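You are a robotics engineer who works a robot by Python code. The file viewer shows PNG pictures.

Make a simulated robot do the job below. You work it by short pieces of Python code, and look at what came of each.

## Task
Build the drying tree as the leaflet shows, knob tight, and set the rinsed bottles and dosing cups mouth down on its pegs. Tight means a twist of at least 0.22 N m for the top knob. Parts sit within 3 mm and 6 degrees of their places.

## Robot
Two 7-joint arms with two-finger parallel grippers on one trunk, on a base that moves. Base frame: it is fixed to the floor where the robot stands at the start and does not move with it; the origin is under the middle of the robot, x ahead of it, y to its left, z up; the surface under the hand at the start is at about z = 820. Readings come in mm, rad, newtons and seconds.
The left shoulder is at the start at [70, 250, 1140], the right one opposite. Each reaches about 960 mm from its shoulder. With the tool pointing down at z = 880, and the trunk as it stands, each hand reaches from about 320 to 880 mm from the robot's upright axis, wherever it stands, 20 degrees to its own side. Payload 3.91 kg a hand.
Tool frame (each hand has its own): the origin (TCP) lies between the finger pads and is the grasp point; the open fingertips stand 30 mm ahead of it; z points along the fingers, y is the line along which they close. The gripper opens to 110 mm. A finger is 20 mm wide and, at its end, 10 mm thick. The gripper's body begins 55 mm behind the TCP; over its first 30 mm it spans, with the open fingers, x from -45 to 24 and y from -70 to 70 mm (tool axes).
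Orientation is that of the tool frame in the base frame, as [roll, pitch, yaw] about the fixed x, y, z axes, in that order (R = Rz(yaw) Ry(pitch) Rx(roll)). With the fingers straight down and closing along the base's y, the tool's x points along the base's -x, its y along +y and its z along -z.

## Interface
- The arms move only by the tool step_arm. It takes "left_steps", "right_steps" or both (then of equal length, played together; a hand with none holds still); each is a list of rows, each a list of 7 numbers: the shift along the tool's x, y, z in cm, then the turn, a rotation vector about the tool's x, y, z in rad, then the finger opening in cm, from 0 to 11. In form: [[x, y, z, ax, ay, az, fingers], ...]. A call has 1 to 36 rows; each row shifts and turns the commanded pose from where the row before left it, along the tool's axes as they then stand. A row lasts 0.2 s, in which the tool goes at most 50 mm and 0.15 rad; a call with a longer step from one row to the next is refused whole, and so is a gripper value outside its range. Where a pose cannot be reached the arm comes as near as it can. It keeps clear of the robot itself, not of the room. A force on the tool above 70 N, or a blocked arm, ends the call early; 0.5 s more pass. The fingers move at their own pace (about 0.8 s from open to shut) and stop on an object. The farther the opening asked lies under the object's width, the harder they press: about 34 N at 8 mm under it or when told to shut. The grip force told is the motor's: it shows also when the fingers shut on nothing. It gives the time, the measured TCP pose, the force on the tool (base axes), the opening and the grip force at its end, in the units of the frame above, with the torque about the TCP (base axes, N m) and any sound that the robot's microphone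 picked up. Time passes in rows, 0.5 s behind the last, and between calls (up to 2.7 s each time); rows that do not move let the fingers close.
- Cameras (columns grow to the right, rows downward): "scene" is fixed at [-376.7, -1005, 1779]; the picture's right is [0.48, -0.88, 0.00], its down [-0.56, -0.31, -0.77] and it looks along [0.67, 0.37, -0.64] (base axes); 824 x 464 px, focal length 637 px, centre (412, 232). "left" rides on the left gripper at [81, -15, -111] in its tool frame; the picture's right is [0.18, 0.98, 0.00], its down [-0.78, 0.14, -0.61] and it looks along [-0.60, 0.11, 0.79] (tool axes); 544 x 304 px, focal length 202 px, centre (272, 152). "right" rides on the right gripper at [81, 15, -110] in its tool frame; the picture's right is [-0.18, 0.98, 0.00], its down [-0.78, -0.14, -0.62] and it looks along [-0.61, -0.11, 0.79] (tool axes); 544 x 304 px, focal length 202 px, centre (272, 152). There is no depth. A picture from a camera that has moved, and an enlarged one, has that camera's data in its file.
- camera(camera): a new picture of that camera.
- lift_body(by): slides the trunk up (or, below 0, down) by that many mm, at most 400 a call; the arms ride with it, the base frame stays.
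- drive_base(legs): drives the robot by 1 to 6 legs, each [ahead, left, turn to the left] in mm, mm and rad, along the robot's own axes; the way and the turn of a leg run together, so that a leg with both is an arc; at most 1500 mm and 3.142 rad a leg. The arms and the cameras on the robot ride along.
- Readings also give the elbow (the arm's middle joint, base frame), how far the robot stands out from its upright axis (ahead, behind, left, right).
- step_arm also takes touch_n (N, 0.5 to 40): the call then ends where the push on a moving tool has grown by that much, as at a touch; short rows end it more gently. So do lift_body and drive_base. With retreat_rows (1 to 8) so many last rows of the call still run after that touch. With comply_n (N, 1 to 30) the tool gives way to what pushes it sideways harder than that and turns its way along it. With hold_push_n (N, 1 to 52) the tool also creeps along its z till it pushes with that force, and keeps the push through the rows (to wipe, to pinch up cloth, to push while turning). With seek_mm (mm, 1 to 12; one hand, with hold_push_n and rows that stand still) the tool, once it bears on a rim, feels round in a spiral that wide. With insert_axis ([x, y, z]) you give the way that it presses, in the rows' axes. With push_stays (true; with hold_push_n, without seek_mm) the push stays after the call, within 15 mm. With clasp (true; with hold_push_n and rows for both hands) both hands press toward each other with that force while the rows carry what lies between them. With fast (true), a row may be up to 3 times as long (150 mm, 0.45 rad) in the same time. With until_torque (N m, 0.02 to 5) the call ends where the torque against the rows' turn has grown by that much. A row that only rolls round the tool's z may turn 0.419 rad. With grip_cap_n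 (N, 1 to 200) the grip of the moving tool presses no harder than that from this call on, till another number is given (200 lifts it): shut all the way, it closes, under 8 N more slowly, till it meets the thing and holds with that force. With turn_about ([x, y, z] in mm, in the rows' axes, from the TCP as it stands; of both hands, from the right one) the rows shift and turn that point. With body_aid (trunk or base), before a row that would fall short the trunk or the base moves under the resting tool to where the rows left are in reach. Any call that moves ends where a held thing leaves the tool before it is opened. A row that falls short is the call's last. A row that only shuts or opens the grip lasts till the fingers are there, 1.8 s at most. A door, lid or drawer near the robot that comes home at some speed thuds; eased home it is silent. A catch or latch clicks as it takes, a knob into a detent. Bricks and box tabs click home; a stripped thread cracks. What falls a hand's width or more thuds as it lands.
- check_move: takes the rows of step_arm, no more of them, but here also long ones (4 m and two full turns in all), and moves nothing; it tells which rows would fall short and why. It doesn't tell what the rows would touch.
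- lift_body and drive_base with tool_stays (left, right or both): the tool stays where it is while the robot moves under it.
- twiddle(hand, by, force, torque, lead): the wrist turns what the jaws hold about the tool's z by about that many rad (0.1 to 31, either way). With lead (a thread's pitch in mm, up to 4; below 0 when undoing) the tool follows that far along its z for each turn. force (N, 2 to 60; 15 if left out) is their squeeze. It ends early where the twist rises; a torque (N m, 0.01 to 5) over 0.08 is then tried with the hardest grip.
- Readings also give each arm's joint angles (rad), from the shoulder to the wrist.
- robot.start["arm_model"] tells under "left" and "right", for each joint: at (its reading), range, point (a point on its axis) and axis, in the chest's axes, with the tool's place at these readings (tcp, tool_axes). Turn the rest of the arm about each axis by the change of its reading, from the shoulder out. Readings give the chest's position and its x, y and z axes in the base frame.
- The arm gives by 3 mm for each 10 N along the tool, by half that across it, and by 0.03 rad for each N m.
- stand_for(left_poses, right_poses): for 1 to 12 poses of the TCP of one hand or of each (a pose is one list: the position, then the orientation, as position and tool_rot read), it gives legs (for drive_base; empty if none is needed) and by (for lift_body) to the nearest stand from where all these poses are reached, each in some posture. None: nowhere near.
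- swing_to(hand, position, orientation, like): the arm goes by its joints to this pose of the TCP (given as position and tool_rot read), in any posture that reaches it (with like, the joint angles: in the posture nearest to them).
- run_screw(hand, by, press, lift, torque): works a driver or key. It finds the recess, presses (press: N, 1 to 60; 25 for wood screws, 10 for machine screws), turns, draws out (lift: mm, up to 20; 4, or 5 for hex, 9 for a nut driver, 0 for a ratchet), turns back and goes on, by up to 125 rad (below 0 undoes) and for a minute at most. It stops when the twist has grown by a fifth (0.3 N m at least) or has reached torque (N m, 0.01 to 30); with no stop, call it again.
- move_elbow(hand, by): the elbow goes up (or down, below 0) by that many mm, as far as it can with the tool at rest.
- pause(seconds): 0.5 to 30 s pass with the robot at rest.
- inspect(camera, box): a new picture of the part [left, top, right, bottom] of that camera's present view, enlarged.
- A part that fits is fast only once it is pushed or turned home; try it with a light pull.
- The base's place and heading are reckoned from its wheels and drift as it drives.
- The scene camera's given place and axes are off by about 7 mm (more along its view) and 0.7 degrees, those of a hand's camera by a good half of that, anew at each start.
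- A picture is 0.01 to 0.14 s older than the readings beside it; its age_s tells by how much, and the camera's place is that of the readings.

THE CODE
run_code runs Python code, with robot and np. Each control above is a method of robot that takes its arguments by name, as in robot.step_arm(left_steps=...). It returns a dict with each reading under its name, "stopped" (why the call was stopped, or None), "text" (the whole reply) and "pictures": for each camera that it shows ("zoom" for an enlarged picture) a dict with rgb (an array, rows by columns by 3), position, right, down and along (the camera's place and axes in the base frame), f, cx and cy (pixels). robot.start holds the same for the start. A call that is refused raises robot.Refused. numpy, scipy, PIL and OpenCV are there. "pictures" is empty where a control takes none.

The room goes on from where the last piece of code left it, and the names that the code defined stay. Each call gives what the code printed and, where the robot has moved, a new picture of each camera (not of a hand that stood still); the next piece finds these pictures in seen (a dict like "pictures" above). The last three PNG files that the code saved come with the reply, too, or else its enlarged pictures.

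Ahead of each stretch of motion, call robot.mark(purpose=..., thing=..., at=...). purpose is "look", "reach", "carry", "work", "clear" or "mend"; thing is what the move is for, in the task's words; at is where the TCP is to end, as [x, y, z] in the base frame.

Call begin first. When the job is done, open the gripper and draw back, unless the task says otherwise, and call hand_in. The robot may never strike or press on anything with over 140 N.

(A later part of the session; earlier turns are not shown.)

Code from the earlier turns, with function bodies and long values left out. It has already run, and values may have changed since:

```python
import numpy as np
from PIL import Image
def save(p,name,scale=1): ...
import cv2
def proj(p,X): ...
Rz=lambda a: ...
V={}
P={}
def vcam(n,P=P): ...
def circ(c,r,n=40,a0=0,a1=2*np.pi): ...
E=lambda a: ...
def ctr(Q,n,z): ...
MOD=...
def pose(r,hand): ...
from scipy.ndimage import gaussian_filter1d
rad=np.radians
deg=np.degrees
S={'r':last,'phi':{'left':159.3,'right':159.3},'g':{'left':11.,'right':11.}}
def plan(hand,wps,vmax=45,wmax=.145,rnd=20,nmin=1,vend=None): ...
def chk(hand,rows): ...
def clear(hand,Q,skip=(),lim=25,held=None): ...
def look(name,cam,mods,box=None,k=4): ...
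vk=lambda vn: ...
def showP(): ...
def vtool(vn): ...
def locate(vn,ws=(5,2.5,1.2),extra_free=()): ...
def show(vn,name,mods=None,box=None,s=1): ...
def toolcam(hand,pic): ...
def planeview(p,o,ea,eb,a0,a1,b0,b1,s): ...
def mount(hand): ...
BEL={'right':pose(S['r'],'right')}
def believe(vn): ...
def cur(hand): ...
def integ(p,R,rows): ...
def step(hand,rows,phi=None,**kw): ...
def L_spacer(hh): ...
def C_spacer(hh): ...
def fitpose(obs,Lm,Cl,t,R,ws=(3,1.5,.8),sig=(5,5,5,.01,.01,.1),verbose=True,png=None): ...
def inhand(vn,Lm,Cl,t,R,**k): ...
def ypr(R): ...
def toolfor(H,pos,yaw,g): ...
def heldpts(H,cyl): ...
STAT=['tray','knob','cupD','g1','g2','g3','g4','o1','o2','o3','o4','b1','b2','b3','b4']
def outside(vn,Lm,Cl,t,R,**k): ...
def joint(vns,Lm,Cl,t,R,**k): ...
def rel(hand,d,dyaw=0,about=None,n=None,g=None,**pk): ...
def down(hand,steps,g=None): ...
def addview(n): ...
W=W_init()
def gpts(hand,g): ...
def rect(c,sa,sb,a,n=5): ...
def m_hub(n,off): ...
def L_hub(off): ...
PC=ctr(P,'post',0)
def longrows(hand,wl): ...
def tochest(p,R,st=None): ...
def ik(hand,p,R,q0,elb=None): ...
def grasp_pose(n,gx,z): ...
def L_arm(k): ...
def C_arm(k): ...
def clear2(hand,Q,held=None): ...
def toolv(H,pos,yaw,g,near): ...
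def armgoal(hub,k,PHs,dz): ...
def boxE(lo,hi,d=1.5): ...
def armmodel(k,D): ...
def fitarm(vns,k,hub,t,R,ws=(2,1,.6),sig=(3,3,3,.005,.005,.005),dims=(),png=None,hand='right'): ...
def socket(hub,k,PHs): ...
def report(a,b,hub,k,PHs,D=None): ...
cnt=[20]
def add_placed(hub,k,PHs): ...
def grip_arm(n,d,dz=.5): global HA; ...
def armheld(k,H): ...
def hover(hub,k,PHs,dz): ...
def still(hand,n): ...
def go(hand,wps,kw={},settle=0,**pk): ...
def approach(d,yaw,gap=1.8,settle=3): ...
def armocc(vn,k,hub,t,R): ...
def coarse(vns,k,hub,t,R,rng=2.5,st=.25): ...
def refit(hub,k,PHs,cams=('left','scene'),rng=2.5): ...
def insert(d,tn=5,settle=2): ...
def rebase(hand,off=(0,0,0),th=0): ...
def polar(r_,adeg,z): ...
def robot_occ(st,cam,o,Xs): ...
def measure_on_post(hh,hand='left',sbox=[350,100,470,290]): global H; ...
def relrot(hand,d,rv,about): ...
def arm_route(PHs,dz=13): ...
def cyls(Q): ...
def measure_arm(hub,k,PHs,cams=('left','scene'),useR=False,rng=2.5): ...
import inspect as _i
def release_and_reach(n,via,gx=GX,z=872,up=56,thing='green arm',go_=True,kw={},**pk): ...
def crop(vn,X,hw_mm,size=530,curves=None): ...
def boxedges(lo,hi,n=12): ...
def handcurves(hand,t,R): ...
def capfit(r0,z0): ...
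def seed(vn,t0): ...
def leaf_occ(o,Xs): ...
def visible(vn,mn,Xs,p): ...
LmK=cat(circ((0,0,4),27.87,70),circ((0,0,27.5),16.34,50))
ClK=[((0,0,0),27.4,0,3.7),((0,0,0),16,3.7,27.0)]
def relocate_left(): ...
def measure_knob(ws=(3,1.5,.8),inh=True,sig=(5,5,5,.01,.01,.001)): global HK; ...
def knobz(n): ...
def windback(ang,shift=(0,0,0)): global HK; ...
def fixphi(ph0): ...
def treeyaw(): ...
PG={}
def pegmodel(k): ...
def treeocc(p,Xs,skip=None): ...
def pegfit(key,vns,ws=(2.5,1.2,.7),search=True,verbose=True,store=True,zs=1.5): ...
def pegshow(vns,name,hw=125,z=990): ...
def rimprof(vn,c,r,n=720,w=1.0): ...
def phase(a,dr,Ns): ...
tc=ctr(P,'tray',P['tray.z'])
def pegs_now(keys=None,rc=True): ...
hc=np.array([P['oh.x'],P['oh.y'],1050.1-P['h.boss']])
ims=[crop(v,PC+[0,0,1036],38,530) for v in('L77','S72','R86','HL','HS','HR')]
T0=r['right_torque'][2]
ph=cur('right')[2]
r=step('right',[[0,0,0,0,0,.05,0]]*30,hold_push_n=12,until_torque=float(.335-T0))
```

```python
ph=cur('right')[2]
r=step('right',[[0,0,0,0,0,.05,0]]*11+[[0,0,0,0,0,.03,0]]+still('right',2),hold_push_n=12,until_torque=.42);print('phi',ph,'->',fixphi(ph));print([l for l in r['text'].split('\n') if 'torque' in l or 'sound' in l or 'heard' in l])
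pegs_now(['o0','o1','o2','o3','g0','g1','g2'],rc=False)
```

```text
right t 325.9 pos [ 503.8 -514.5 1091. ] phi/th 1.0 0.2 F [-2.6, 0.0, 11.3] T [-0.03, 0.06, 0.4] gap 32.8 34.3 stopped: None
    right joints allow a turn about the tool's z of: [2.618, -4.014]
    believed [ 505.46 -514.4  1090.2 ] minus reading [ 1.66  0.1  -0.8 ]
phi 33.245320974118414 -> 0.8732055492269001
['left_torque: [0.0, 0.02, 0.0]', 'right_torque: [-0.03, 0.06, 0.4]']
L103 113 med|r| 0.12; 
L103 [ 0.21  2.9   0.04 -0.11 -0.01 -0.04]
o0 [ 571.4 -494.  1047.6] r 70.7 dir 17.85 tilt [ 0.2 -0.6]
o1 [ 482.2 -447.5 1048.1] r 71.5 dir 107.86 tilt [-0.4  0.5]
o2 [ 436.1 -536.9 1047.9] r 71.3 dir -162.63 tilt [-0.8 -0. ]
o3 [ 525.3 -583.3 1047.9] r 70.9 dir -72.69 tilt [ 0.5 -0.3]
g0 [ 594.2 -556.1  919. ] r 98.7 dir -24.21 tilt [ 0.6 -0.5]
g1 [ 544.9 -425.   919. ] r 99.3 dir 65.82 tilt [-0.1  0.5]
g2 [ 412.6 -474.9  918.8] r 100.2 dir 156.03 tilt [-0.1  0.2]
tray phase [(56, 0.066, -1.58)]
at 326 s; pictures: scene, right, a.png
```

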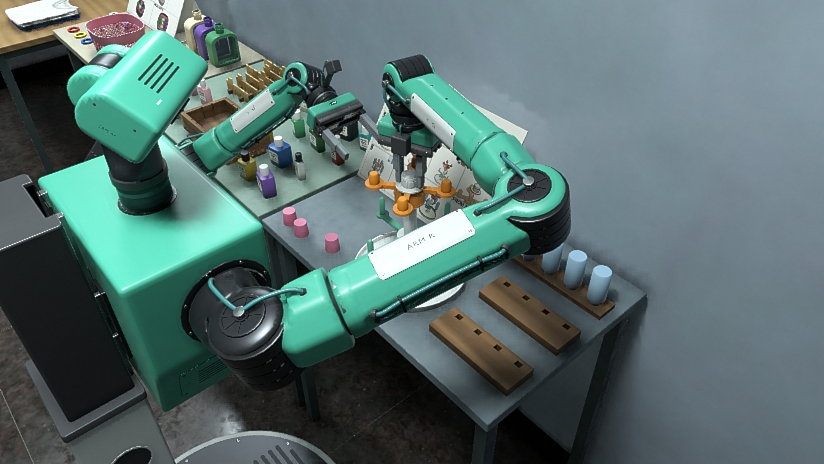

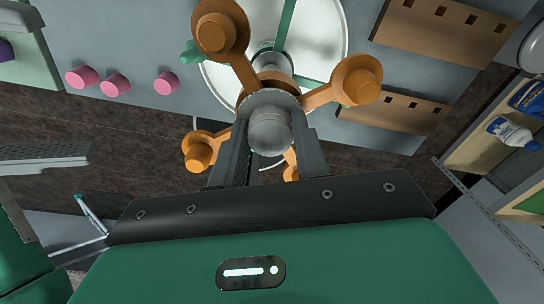

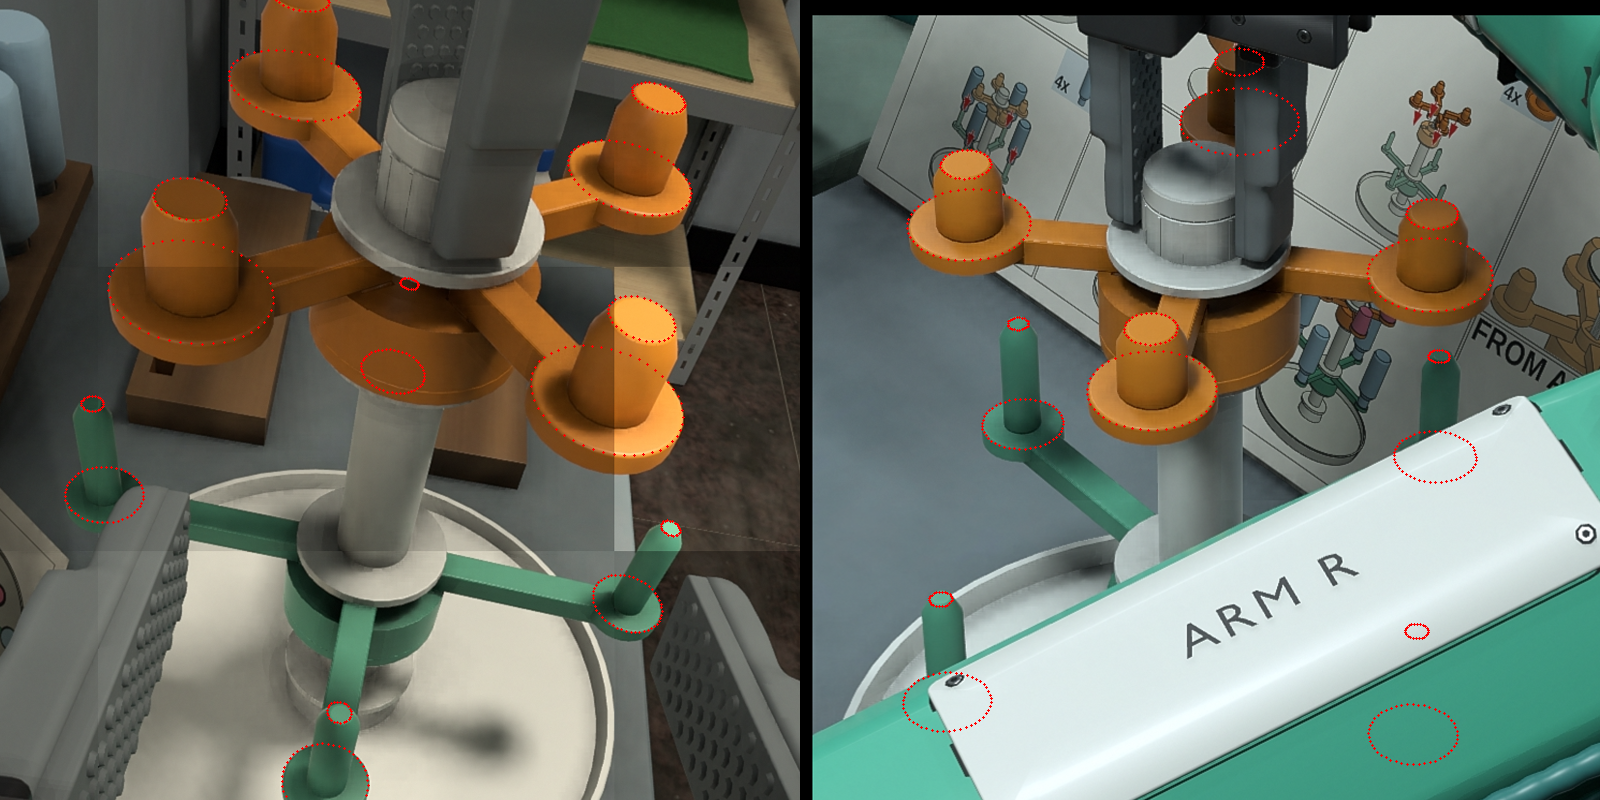

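```python
look('KB','scene',[],[385,160,435,215],6);look('KL','left',[],[225,0,320,95],6)
for k,k0 in zip(vk('KL'),vk('L103')): P[k]=P[k0]
def update_tree():
    for k in [k for k in W if k[0]=='P']: W.pop(k)
    for key,c in PG.items():
        k=key[0];e=(c-PC)*[1,1,0];e/=np.linalg.norm(e);zt=c[2]
        W['P'+key]=[(c*[1,1,0],6.5 if k=='g' else 10,zt-6,zt+P[f'h.{k}p']),(c*[1,1,0],14 if k=='g' else 19,zt-6,zt)]+[(PC*[1,1,0]+e*x,6,zt-9.5,zt+.5) for x in np.arange(21,(85 if k=='g' else 53),5)]
    W['knobT']=[(PC*[1,1,0],28,1049,1053.2),(PC*[1,1,0],17,1049,1078)]
PG['g3']=polar(99.2,-114.1,919);update_tree()
p,R,ph,th=cur('right');ax=p-E(rad(ph))*1.7
BEL['right']=(np.array([*PC[:2],1090.2]),R)   # from here on: the true turning axis
p=BEL['right'][0]
wps=[(p+[0,0,3],ph+12,0,6.2),(p+[0,0,3],62.8,0,7.4),(p+[0,0,-34],62.8,0,7.4)]
S['g']['right']=4.6;rows=plan('right',wps,vmax=12,rnd=2);print(len(rows),chk('right',rows));clear('right',plan.Q,lim=16);clear2('right',plan.Q);S['g']['right']=0
```

```text
13 every row is in reach
clearance {('fing', 'ohub'): (6.1, 12.9), ('fing', 'Po1'): (11.6, 0.0), ('fing', 'Po3'): (11.8, 0.0), ('fing', 'knobT'): (6.1, 0.0), ('fing', 'Po2'): (13.0, 12.9), ('fing', 'Po0'): (13.3, 12.9), ('fing', 'ls_'): (13.9, 12.9)}
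to other hand 89.9
at 326 s; pictures: scene, 1888_zoom.png, 1889_zoom.png, 1890_zoom.png
```

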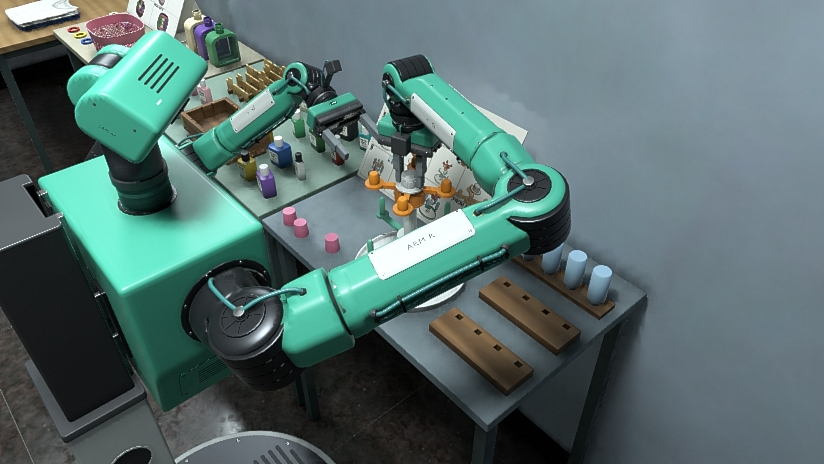

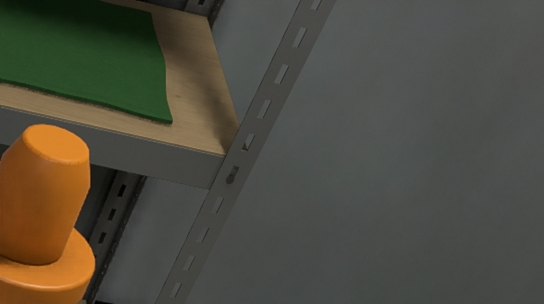

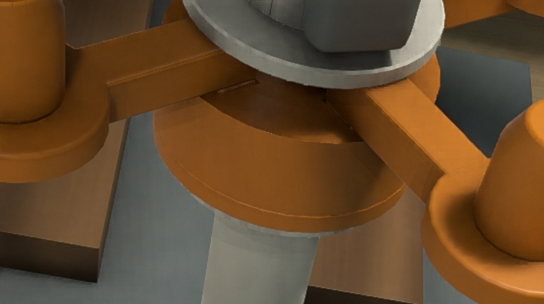

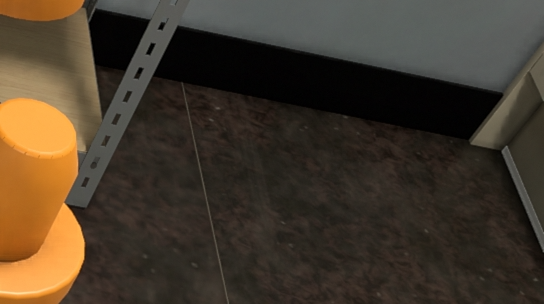

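```python
robot.mark(purpose='mend',thing='orange hub',at=list(p+[0,0,-34]))
step('right',[[0,0,-.35,0,0,0,4.6],[0,0,0,0,0,0,5.2]]);BEL['right']=(p.copy(),R)
r=go('right',wps,vmax=12,rnd=2,settle=1)
n=cnt[0]+1;cnt[0]=n;vn='R%d'%n;look(vn,'right',[],[150,40,400,190],5)
HK=inhand(vn,LmK,ClK,np.array([-1.7,-.4,7.]),BEL['right'][1].T,ws=(3,1.5,.7),sig=(3,3,3,.003,.003,.001));print('knob in tool',HK[0]);save(V[vn]['pic'],'a.png')
```

```text
right t 326.6 pos [ 503.3 -515.5 1087.7] phi/th 0.5 0.3 F [0.1, 0.9, 0.6] T [0.02, 0.0, -0.01] gap 51.9 0.1 stopped: None
    right joints allow a turn about the tool's z of: [2.618, -4.014]
    believed [ 504.18 -515.61 1093.7 ] minus reading [ 0.88 -0.11  6.  ]
right t 329.5 pos [ 504.7 -515.2 1054.5] phi/th 61.7 0.1 F [-0.2, 0.8, -0.7] T [0.01, 0.05, -0.02] gap 73.8 0.0 stopped: None
    right joints allow a turn about the tool's z of: [3.142, -2.967]
    believed [ 504.18 -515.62 1056.2 ] minus reading [-0.52 -0.42  1.7 ]
fitpose change [-0.97  0.02  1.6  -0.09  0.01 -0.  ] [(79, 0.22)]
knob in tool [-2.13 -1.27  5.4 ]
at 329 s; pictures: scene, right, a.png
```

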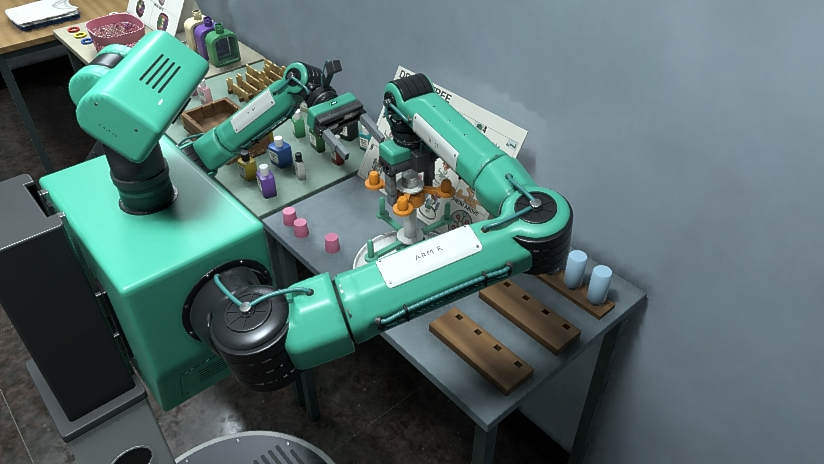

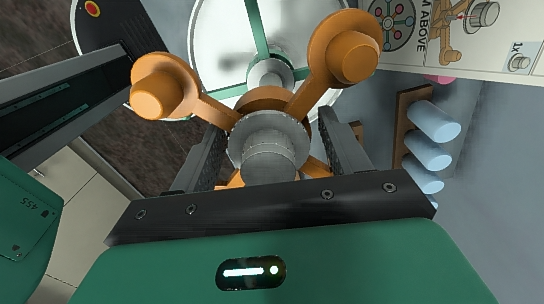

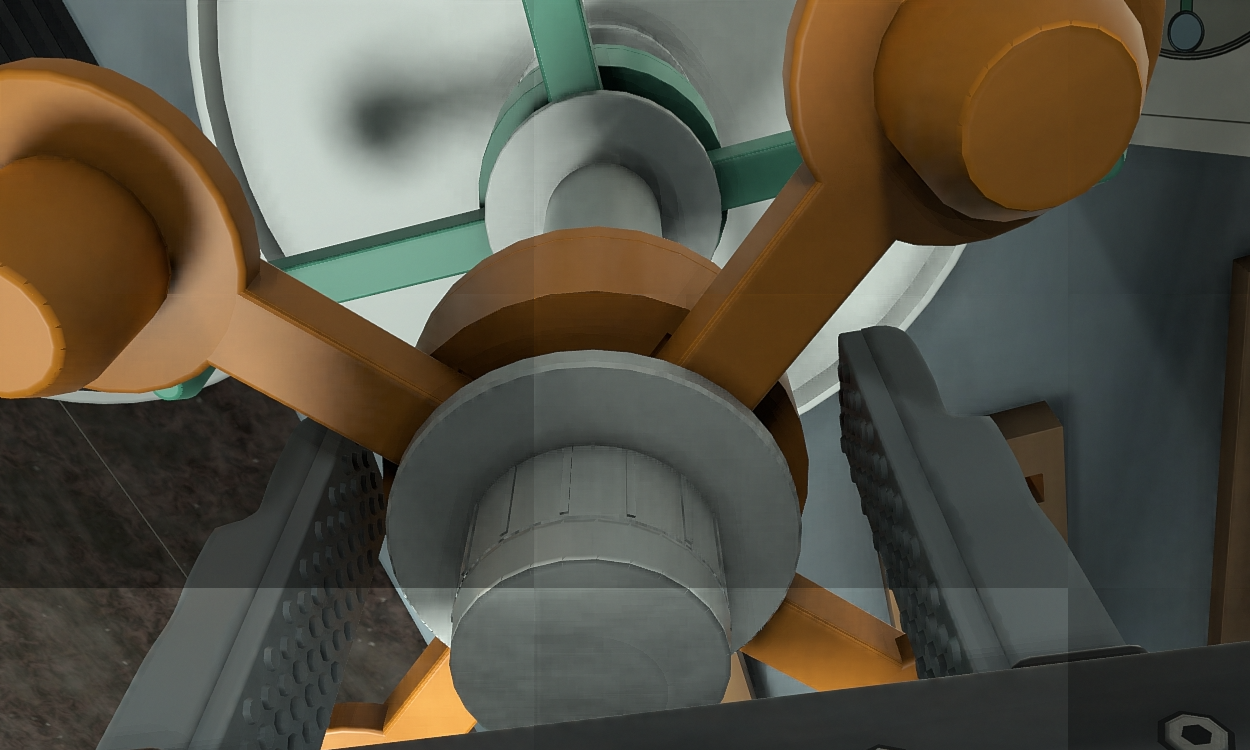

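```python
step('right',[[-.03,-.07,0,0,0,0,6.8],[0,0,0,0,0,0,0]])
look('H0','right',[],[200,70,340,180],6)
ph=cur('right')[2]
r=step('right',still('right',2)+[[0,0,0,0,0,-.019,0]]*6+still('right',1),hold_push_n=14,until_torque=1.1);S['phi']['right']=ph+6;print([l for l in r['text'].split('\n') if 'torque' in l or 'sound' in l or 'heard' in l])
look('H1','right',[],[200,70,340,180],6);Image.fromarray(np.concatenate([V['H0']['pic']['rgb'],V['H1']['pic']['rgb']],1)).save('b.png')
for key in PG:
    if key[0]=='o': PG[key]=PC*[1,1,0]+Rz(rad(4))@(PG[key]-PC*[1,1,0])
    else: PG[key]=PC*[1,1,0]+Rz(rad(1.5))@(PG[key]-PC*[1,1,0])
pegs_now(['o0','o1','o2','o3','g0','g1','g2'],rc=False)
```

```text
right t 330.8 pos [ 505.1 -515.4 1053.9] phi/th 62.2 -0.0 F [-2.1, 0.6, -0.1] T [0.03, -0.04, 0.01] gap 60.9 34.0 stopped: None
    right joints allow a turn about the tool's z of: [3.142, -2.967]
    believed [ 503.42 -515.56 1056.2 ] minus reading [-1.68 -0.16  2.3 ]
right t 333.3 pos [ 505.1 -515.4 1053.9] phi/th 68.0 0.2 F [-3.4, -0.2, 12.0] T [0.04, 0.03, -0.19] gap 60.9 33.4 stopped: None
    right joints allow a turn about the tool's z of: [3.665, -2.793]
    believed [ 503.42 -515.56 1056.2 ] minus reading [-1.68 -0.16  2.3 ]
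['left_torque: [-0.01, -0.01, 0.0]', 'right_torque: [0.04, 0.03, -0.19]']
L105 114 med|r| 0.11; 
L105 [ 0.27  2.87  0.04 -0.1  -0.02 -0.04]
o0 [ 568.7 -486.7 1047.6] r 70.7 dir 24.13 tilt [ 0.4 -0.3]
o1 [ 475.1 -450.3 1047.9] r 71.5 dir 113.97 tilt [-0.4  0.8]
o2 [ 438.8 -544.1 1047.9] r 71.4 dir -156.44 tilt [-0.7 -0.5]
o3 [ 532.4 -580.6 1047.6] r 70.9 dir -66.54 tilt [ 0.6 -0.5]
g0 [ 595.8 -551.8  919.1] r 98.5 dir -21.54 tilt [1.1 0.3]
g1 [ 540.2 -423.   918.7] r 99.3 dir 68.72 tilt [-0.1  0.4]
g2 [ 411.1 -479.4  919.2] r 99.8 dir 158.73 tilt [-0.3  0. ]
tray phase [(56, 0.061, -1.58)]
at 333 s; pictures: scene, right, b.png, a.png
```

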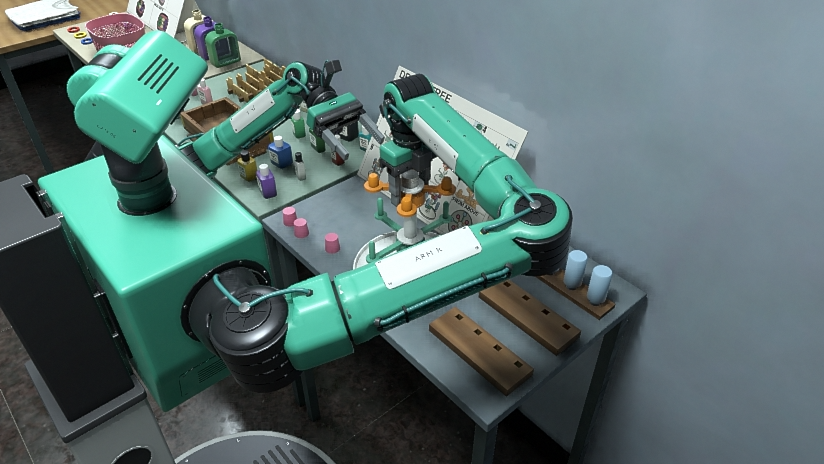

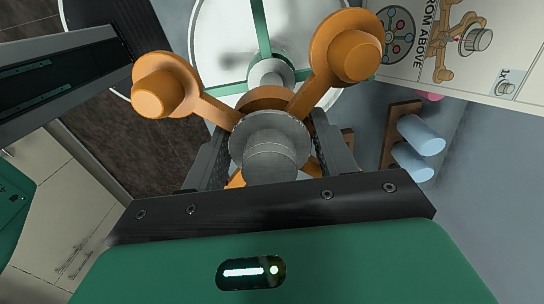

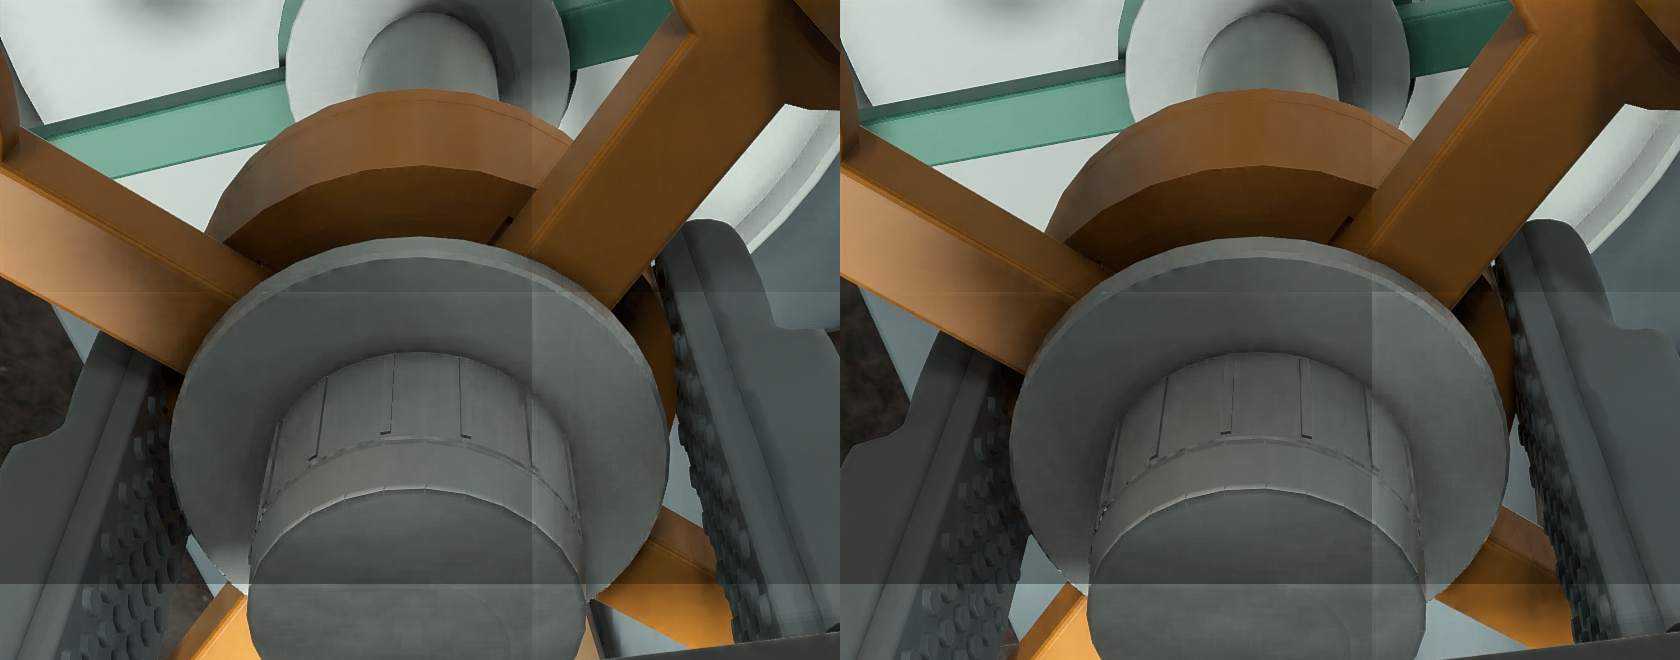

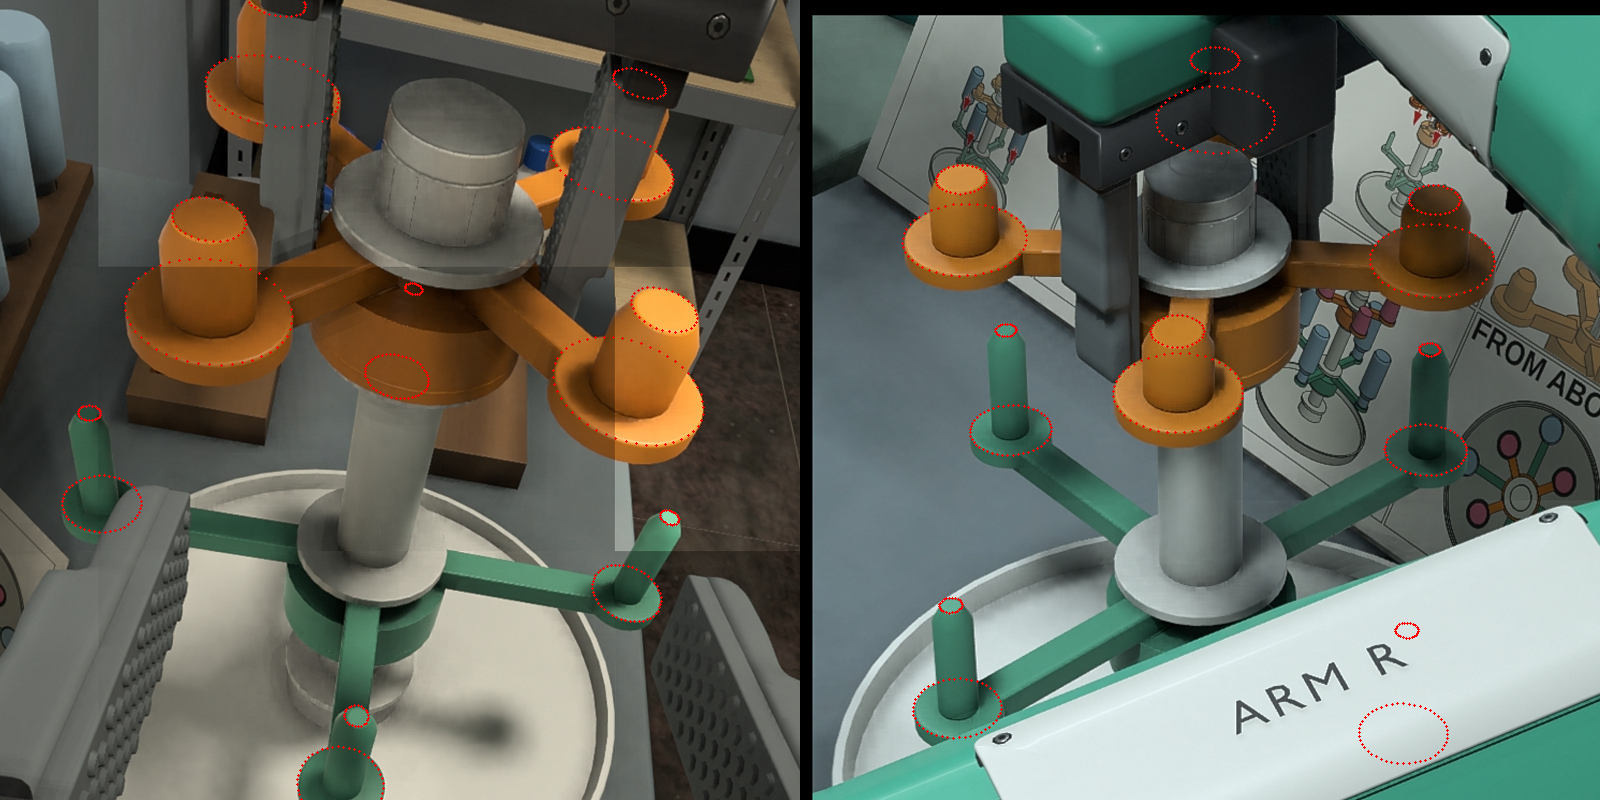

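```python
PG['g3']=polar(99.2,-111.4,919);update_tree()
ph=cur('right')[2]
robot.mark(purpose='work',thing='knob',at=[*PC[:2],1091])
r=step('right',[[0,0,-.35,0,0,0,7.2],[0,0,-.3,0,0,0,7.2],[0,0,-1.2,0,0,0,7.2],[0,0,-1.4,0,0,0,7.2],[0,0,-.9,0,0,0,6.6],[0,0,0,0,0,0,4.6]])
n=cnt[0]+1;cnt[0]=n;vn='R%d'%n;look(vn,'right',[],[200,70,340,180],6)
HK=inhand(vn,LmK,ClK,np.array([-1.7,-.4,43.]),BEL['right'][1].T,ws=(3,1.5,.7),sig=(3,3,3,.003,.003,.001));print('knob in tool',HK[0])
step('right',[[float((HK[0][0]+1.75)/10*.7),float((HK[0][1]+.4)/10*.7),float((HK[0][2]-41.5)/10*.8),0,0,0,0]])
r=step('right',still('right',1)+[[0,0,0,0,0,.018,0]]*4+still('right',1),hold_push_n=10,until_torque=.5);print([l for l in r['text'].split('\n') if 'torque' in l or 'sound' in l or 'heard' in l])
pegs_now(['o0','o1','o2','o3','g0','g1','g2'],rc=False)
```

```text
right t 335.3 pos [ 503.1 -514.2 1089.9] phi/th 68.6 0.3 F [0.1, 0.1, 0.1] T [-0.01, 0.03, 0.0] gap 46.0 0.0 stopped: None
    right joints allow a turn about the tool's z of: [3.84, -2.793]
    believed [ 503.37 -515.68 1097.7 ] minus reading [ 0.27 -1.48  7.8 ]
fitpose change [-0.3  -0.26  2.74 -0.08  0.04  0.  ] [(79, 0.24)]
knob in tool [-2.04 -0.58 40.26]
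right t 336.2 pos [ 502.6 -514.6 1090.3] phi/th 68.8 0.2 F [0.6, 2.2, -0.4] T [0.03, -0.06, 0.03] gap 33.0 33.8 stopped: None
    right joints allow a turn about the tool's z of: [3.84, -2.793]
    believed [ 503.18 -515.83 1098.69] minus reading [ 0.58 -1.23  8.39]
right t 338.5 pos [ 502.6 -514.7 1090.3] phi/th 65.0 0.2 F [1.5, 1.2, 10.4] T [-0.01, 0.07, 0.18] gap 33.0 33.8 stopped: None
    right joints allow a turn about the tool's z of: [3.665, -2.793]
    believed [ 503.18 -515.93 1098.69] minus reading [ 0.58 -1.23  8.39]
['left_torque: [0.02, 0.02, 0.03]', 'right_torque: [-0.01, 0.07, 0.18]']
L107 117 med|r| 0.09; 
L107 [ 0.33  1.25 -1.09 -0.05  0.02 -0.  ]
o0 [ 569.1 -488.  1047.7] r 70.6 dir 23.05 tilt [ 0.3 -0.1]
o1 [ 476.6 -449.4 1048. ] r 71.7 dir 112.63 tilt [-0.4  0.7]
o2 [ 438.2 -542.4 1047.8] r 71.2 dir -157.91 tilt [-0.5 -0. ]
o3 [ 530.7 -581.3 1047.8] r 70.8 dir -68.05 tilt [ 0.5 -0. ]
g0 [ 595.3 -552.7  919.1] r 98.3 dir -22.14 tilt [1.1 0.2]
g1 [ 541.1 -423.5  919. ] r 99.3 dir 68.16 tilt [-0.1  0.5]
g2 [ 411.3 -478.5  919.1] r 100.1 dir 158.21 tilt [-0.1  0. ]
tray phase [(56, 0.062, -1.65)]
at 339 s; pictures: scene, right, a.png
```

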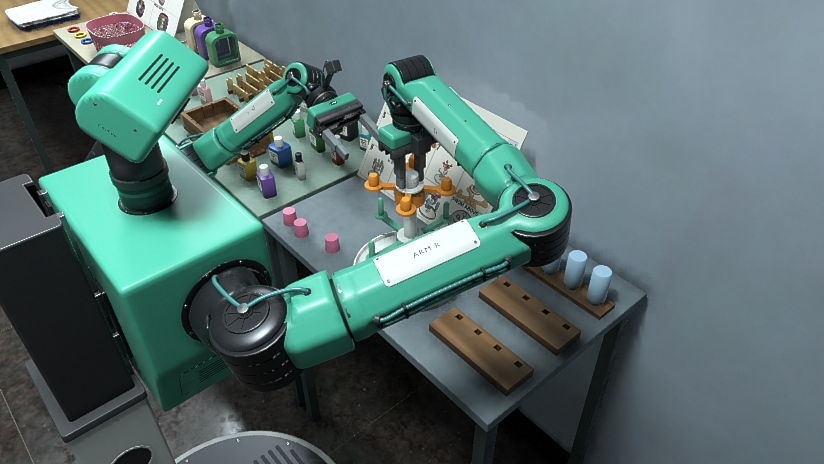

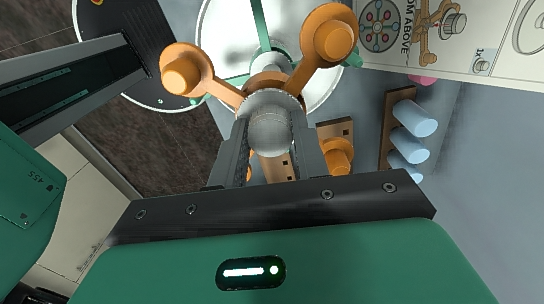

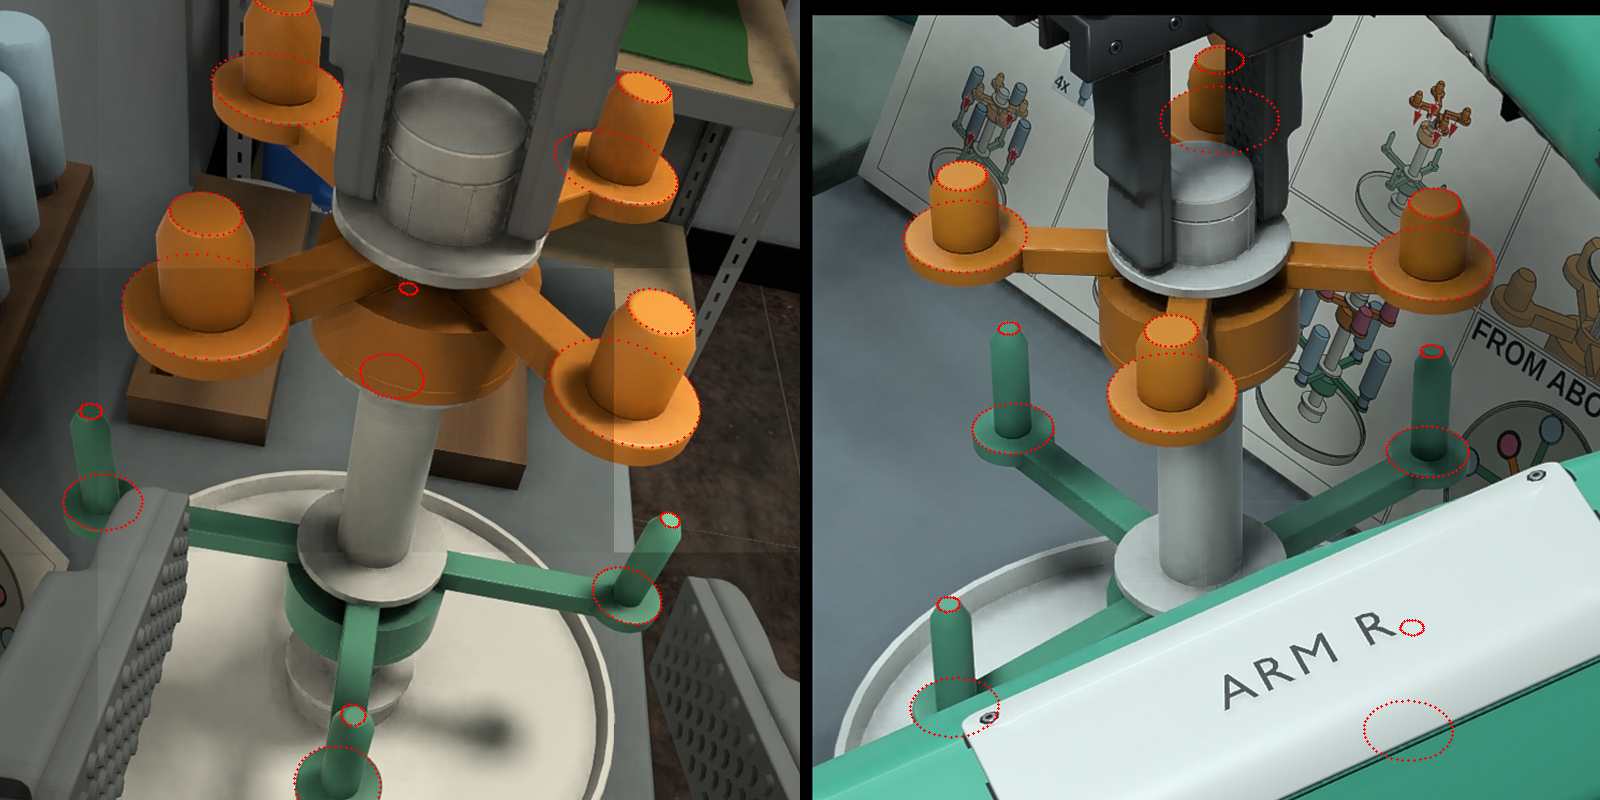

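```python
def flutes(vn,c=None,R=None,p=None,z0=7,z1=17,r=16.9):
    """grey profile round the knob's body, against the direction in the world"""
    p=p or vcam(vn);g=cv2.cvtColor(np.asarray(p['rgb']),cv2.COLOR_RGB2GRAY).astype(np.float32);c=np.array([*PC[:2],1049.]) if c is None else c
    cam=deg(np.arctan2(*(p['position']-c)[1::-1]));an=np.arange(-55,55,.1)+round(cam)
    X=np.array([[c+r*E(rad(a))+[0,0,z] for a in an] for z in np.arange(z0,z1,.5)]);uv=proj(p,X).astype(np.float32)-.5
    pr=cv2.remap(g,uv[...,0],uv[...,1],cv2.INTER_CUBIC).mean(0);pr=gaussian_filter1d(pr,4)-gaussian_filter1d(pr,25)
    i=[k for k in range(20,len(pr)-20) if pr[k]==pr[k-20:k+21].min() and pr[k]<-1.2]
    return [(round(float(an[k]),1),round(float(pr[k]),1)) for k in i]
for vn in('L100','L101','L102','L103','L105','L107'): print(vn,flutes(vn))
for vn in('S100','S101','S102','S103','S105','S107'): print(vn,flutes(vn))
ims=[crop(v,PC+[0,0,1062],26,400) for v in('L103','L105','L107','L107','S103','S105','S107','S107')]
Image.fromarray(np.concatenate([np.concatenate(ims[:3],1),np.concatenate(ims[4:7],1)],0)).save('a.png')
```

```text
L100 [(17.3, -9.8), (42.8, -11.0), (91.6, -8.7), (116.7, -2.4)]
L101 [(29.8, -15.5), (55.5, -5.0), (78.2, -4.4), (108.8, -1.9), (114.0, -6.7)]
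L102 [(20.7, -12.2), (46.1, -9.2), (101.1, -5.6), (114.8, -4.7)]
L103 [(14.2, -13.4), (39.4, -12.7), (62.5, -4.2)]
L105 [(19.7, -9.6), (45.2, -9.5), (94.0, -7.1)]
L107 [(17.8, -4.4), (42.7, -12.4), (91.5, -7.6)]
S100 [(-187.3, -16.7), (-144.5, -1.7), (-110.2, -1.3)]
S101 [(-203.0, -10.1), (-193.6, -2.3), (-177.9, -15.6), (-144.6, -1.6), (-105.1, -9.7), (-100.5, -13.1)]
S102 [(-187.1, -6.7), (-114.5, -2.3), (-107.2, -1.7)]
S103 [(-193.9, -32.8), (-187.9, -1.2), (-167.5, -2.4), (-144.7, -1.5), (-131.1, -1.6), (-126.0, -1.6), (-120.7, -4.6), (-117.1, -3.2), (-112.5, -11.6)]
S105 [(-201.9, -1.3), (-188.4, -4.3), (-171.3, -1.2), (-162.0, -3.6), (-150.9, -1.6), (-113.4, -6.2)]
S107 [(-190.1, -10.8), (-178.9, -8.2), (-176.3, -8.1), (-160.0, -2.6), (-146.6, -1.7)]
at 339 s; pictures: a.png
```

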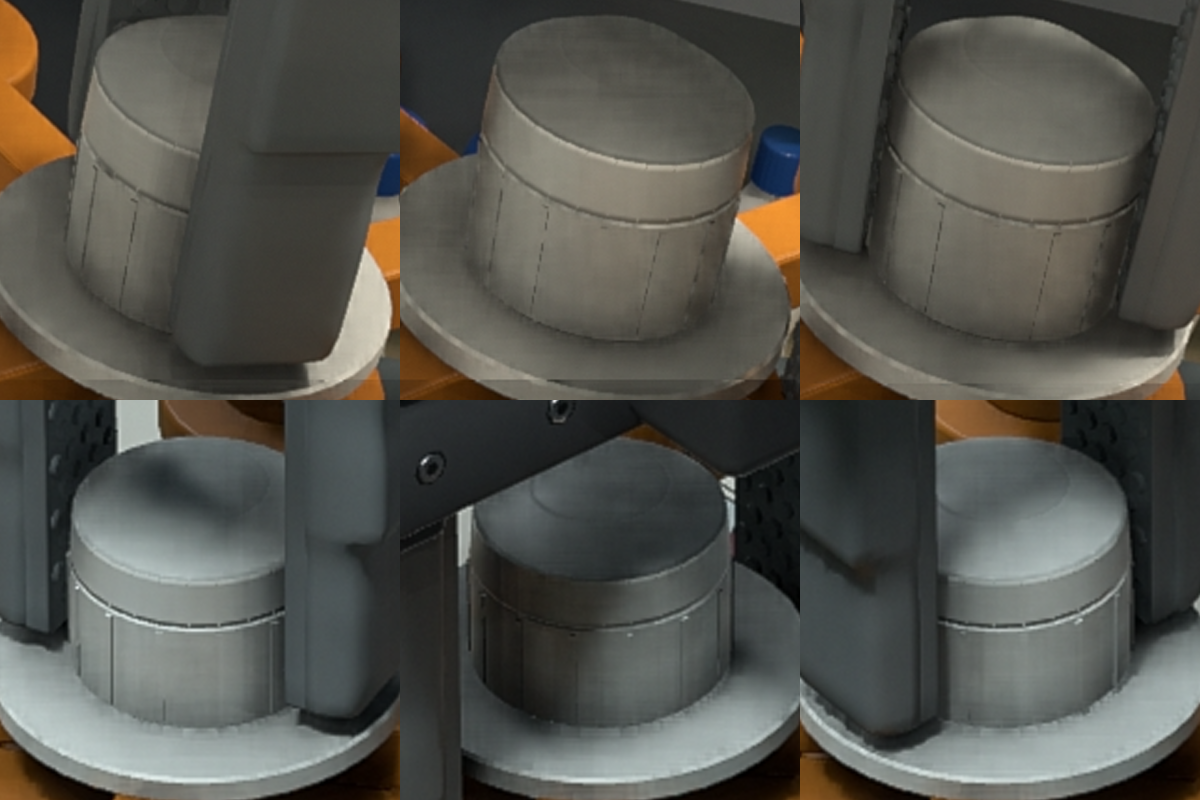

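```python
r=step('right',[[0,0,0,0,0,.02,0]]*3,hold_push_n=10,until_torque=.15);print([l for l in r['text'].split('\n') if 'torque' in l or 'sound' in l or 'heard' in l])
pegs_now(['o0','o1','o2','o3','g0','g1','g2'],rc=False);print(flutes('L%d'%cnt[0]))
```

```text
right t 339.5 pos [ 502.6 -514.7 1090.3] phi/th 63.9 0.2 F [-1.4, 0.8, -0.3] T [-0.05, -0.06, -0.11] gap 33.0 33.9 stopped: stopped in row 3 (right hand): the torque grew by the amount asked; the commanded pose is now the measured one
    right joints allow a turn about the tool's z of: [3.665, -2.793]
    stopped in row 3 (right hand): the torque grew by the amount asked; the commanded pose is now the measured one
    believed [ 503.18 -515.93 1098.69] minus reading [ 0.58 -1.23  8.39]
['left_torque: [0.0, 0.03, -0.04]', 'right_torque: [-0.05, -0.06, -0.11]', 'stopped in row 3 (right hand): the torque grew by the amount asked; the commanded pose is now the measured one']
L108 114 med|r| 0.12; 
L108 [ 0.31  1.3  -0.92 -0.06  0.01 -0.02]
o0 [ 569.3 -488.5 1047.8] r 70.5 dir 22.65 tilt [ 0.3 -0.1]
o1 [ 477.  -449.2 1048.1] r 71.8 dir 112.23 tilt [-0.4  0.7]
o2 [ 438.  -542.  1047.8] r 71.2 dir -158.27 tilt [-0.4 -0. ]
o3 [ 530.3 -581.5 1047.8] r 70.9 dir -68.42 tilt [ 0.5 -0.1]
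g0 [ 595.4 -552.8  919. ] r 98.5 dir -22.19 tilt [0.8 0.1]
g1 [ 541.4 -423.6  918.9] r 99.3 dir 67.97 tilt [-0.2  0.4]
g2 [ 411.1 -478.3  919. ] r 100.3 dir 158.12 tilt [0.1 0. ]
tray phase [(56, 0.063, -1.53)]
[(16.8, -3.4), (41.7, -12.8), (90.3, -7.3)]
at 339 s; pictures: scene, a.png
```

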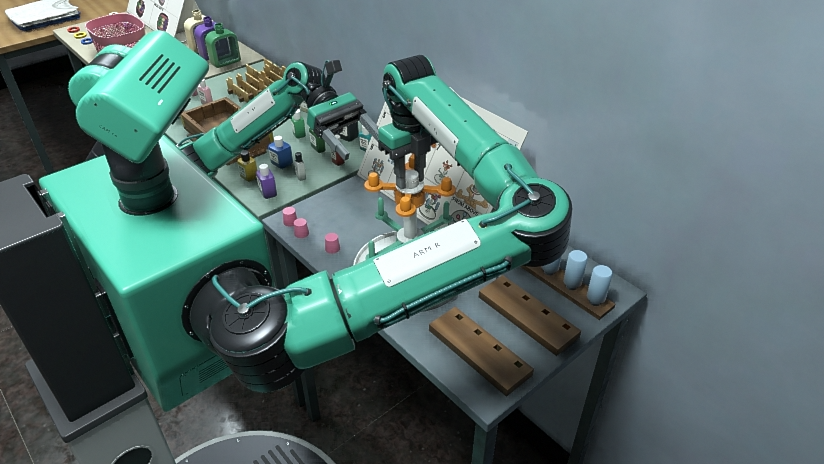

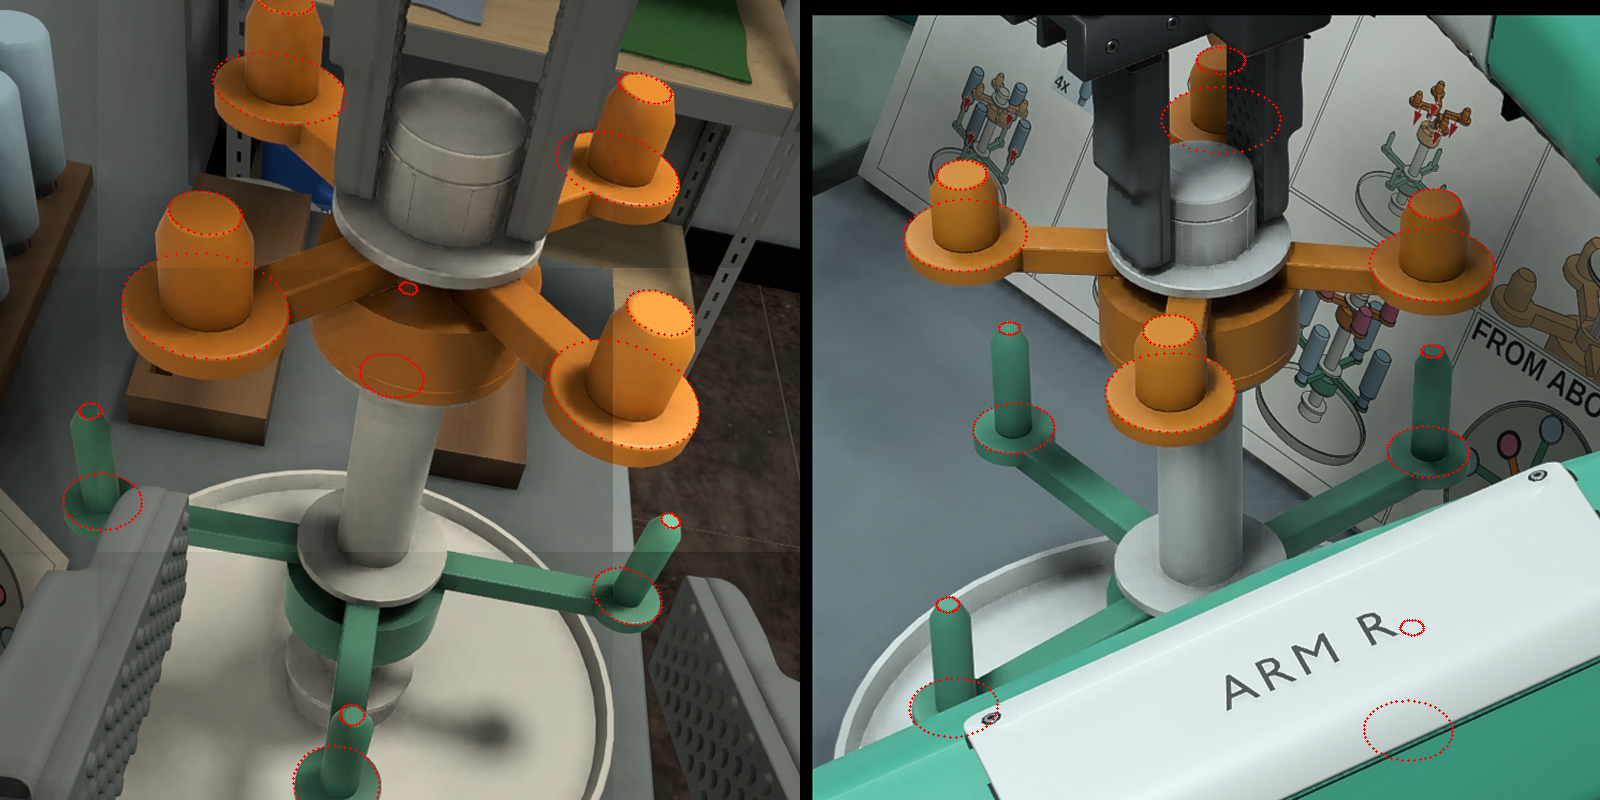

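```python
PG['g3']=polar(99.3,-112.1,919);update_tree()
look('SB','scene',[],[505,215,625,325],6);look('RB','right',[],[370,60,460,190],6)
seed('RB',pose(S['r'],'right')[0]+E(rad(64))*1.7+[.7,-.7,.3]);V['RB']['mods']=['b1','b2','b3','b4'];locate('RB',ws=(2,1))
def bcurves(n,zs):
    return [np.concatenate([circ(ctr(P,n,z),r,50)[0] for z,r in zs])]
prof=[(914.5,17.1),(911,20),(850,20),(843,11),(830,11)]
ims=[crop('SB',ctr(P,'b4',868),58,800,bcurves('b4',prof)),crop('L100',ctr(P,'b1',868),62,800,bcurves('b1',prof))]
Image.fromarray(np.concatenate(ims,1)).save('a.png')
z=robot.inspect(camera='scene',box=[385,185,445,225])['pictures']['zoom'];save(z,'b.png')
```

```text
RB 48 med|r| 0.35; 
RB [-0.98  0.08 -2.32  0.05  0.09  0.06]
at 339 s; pictures: a.png, b.png
```

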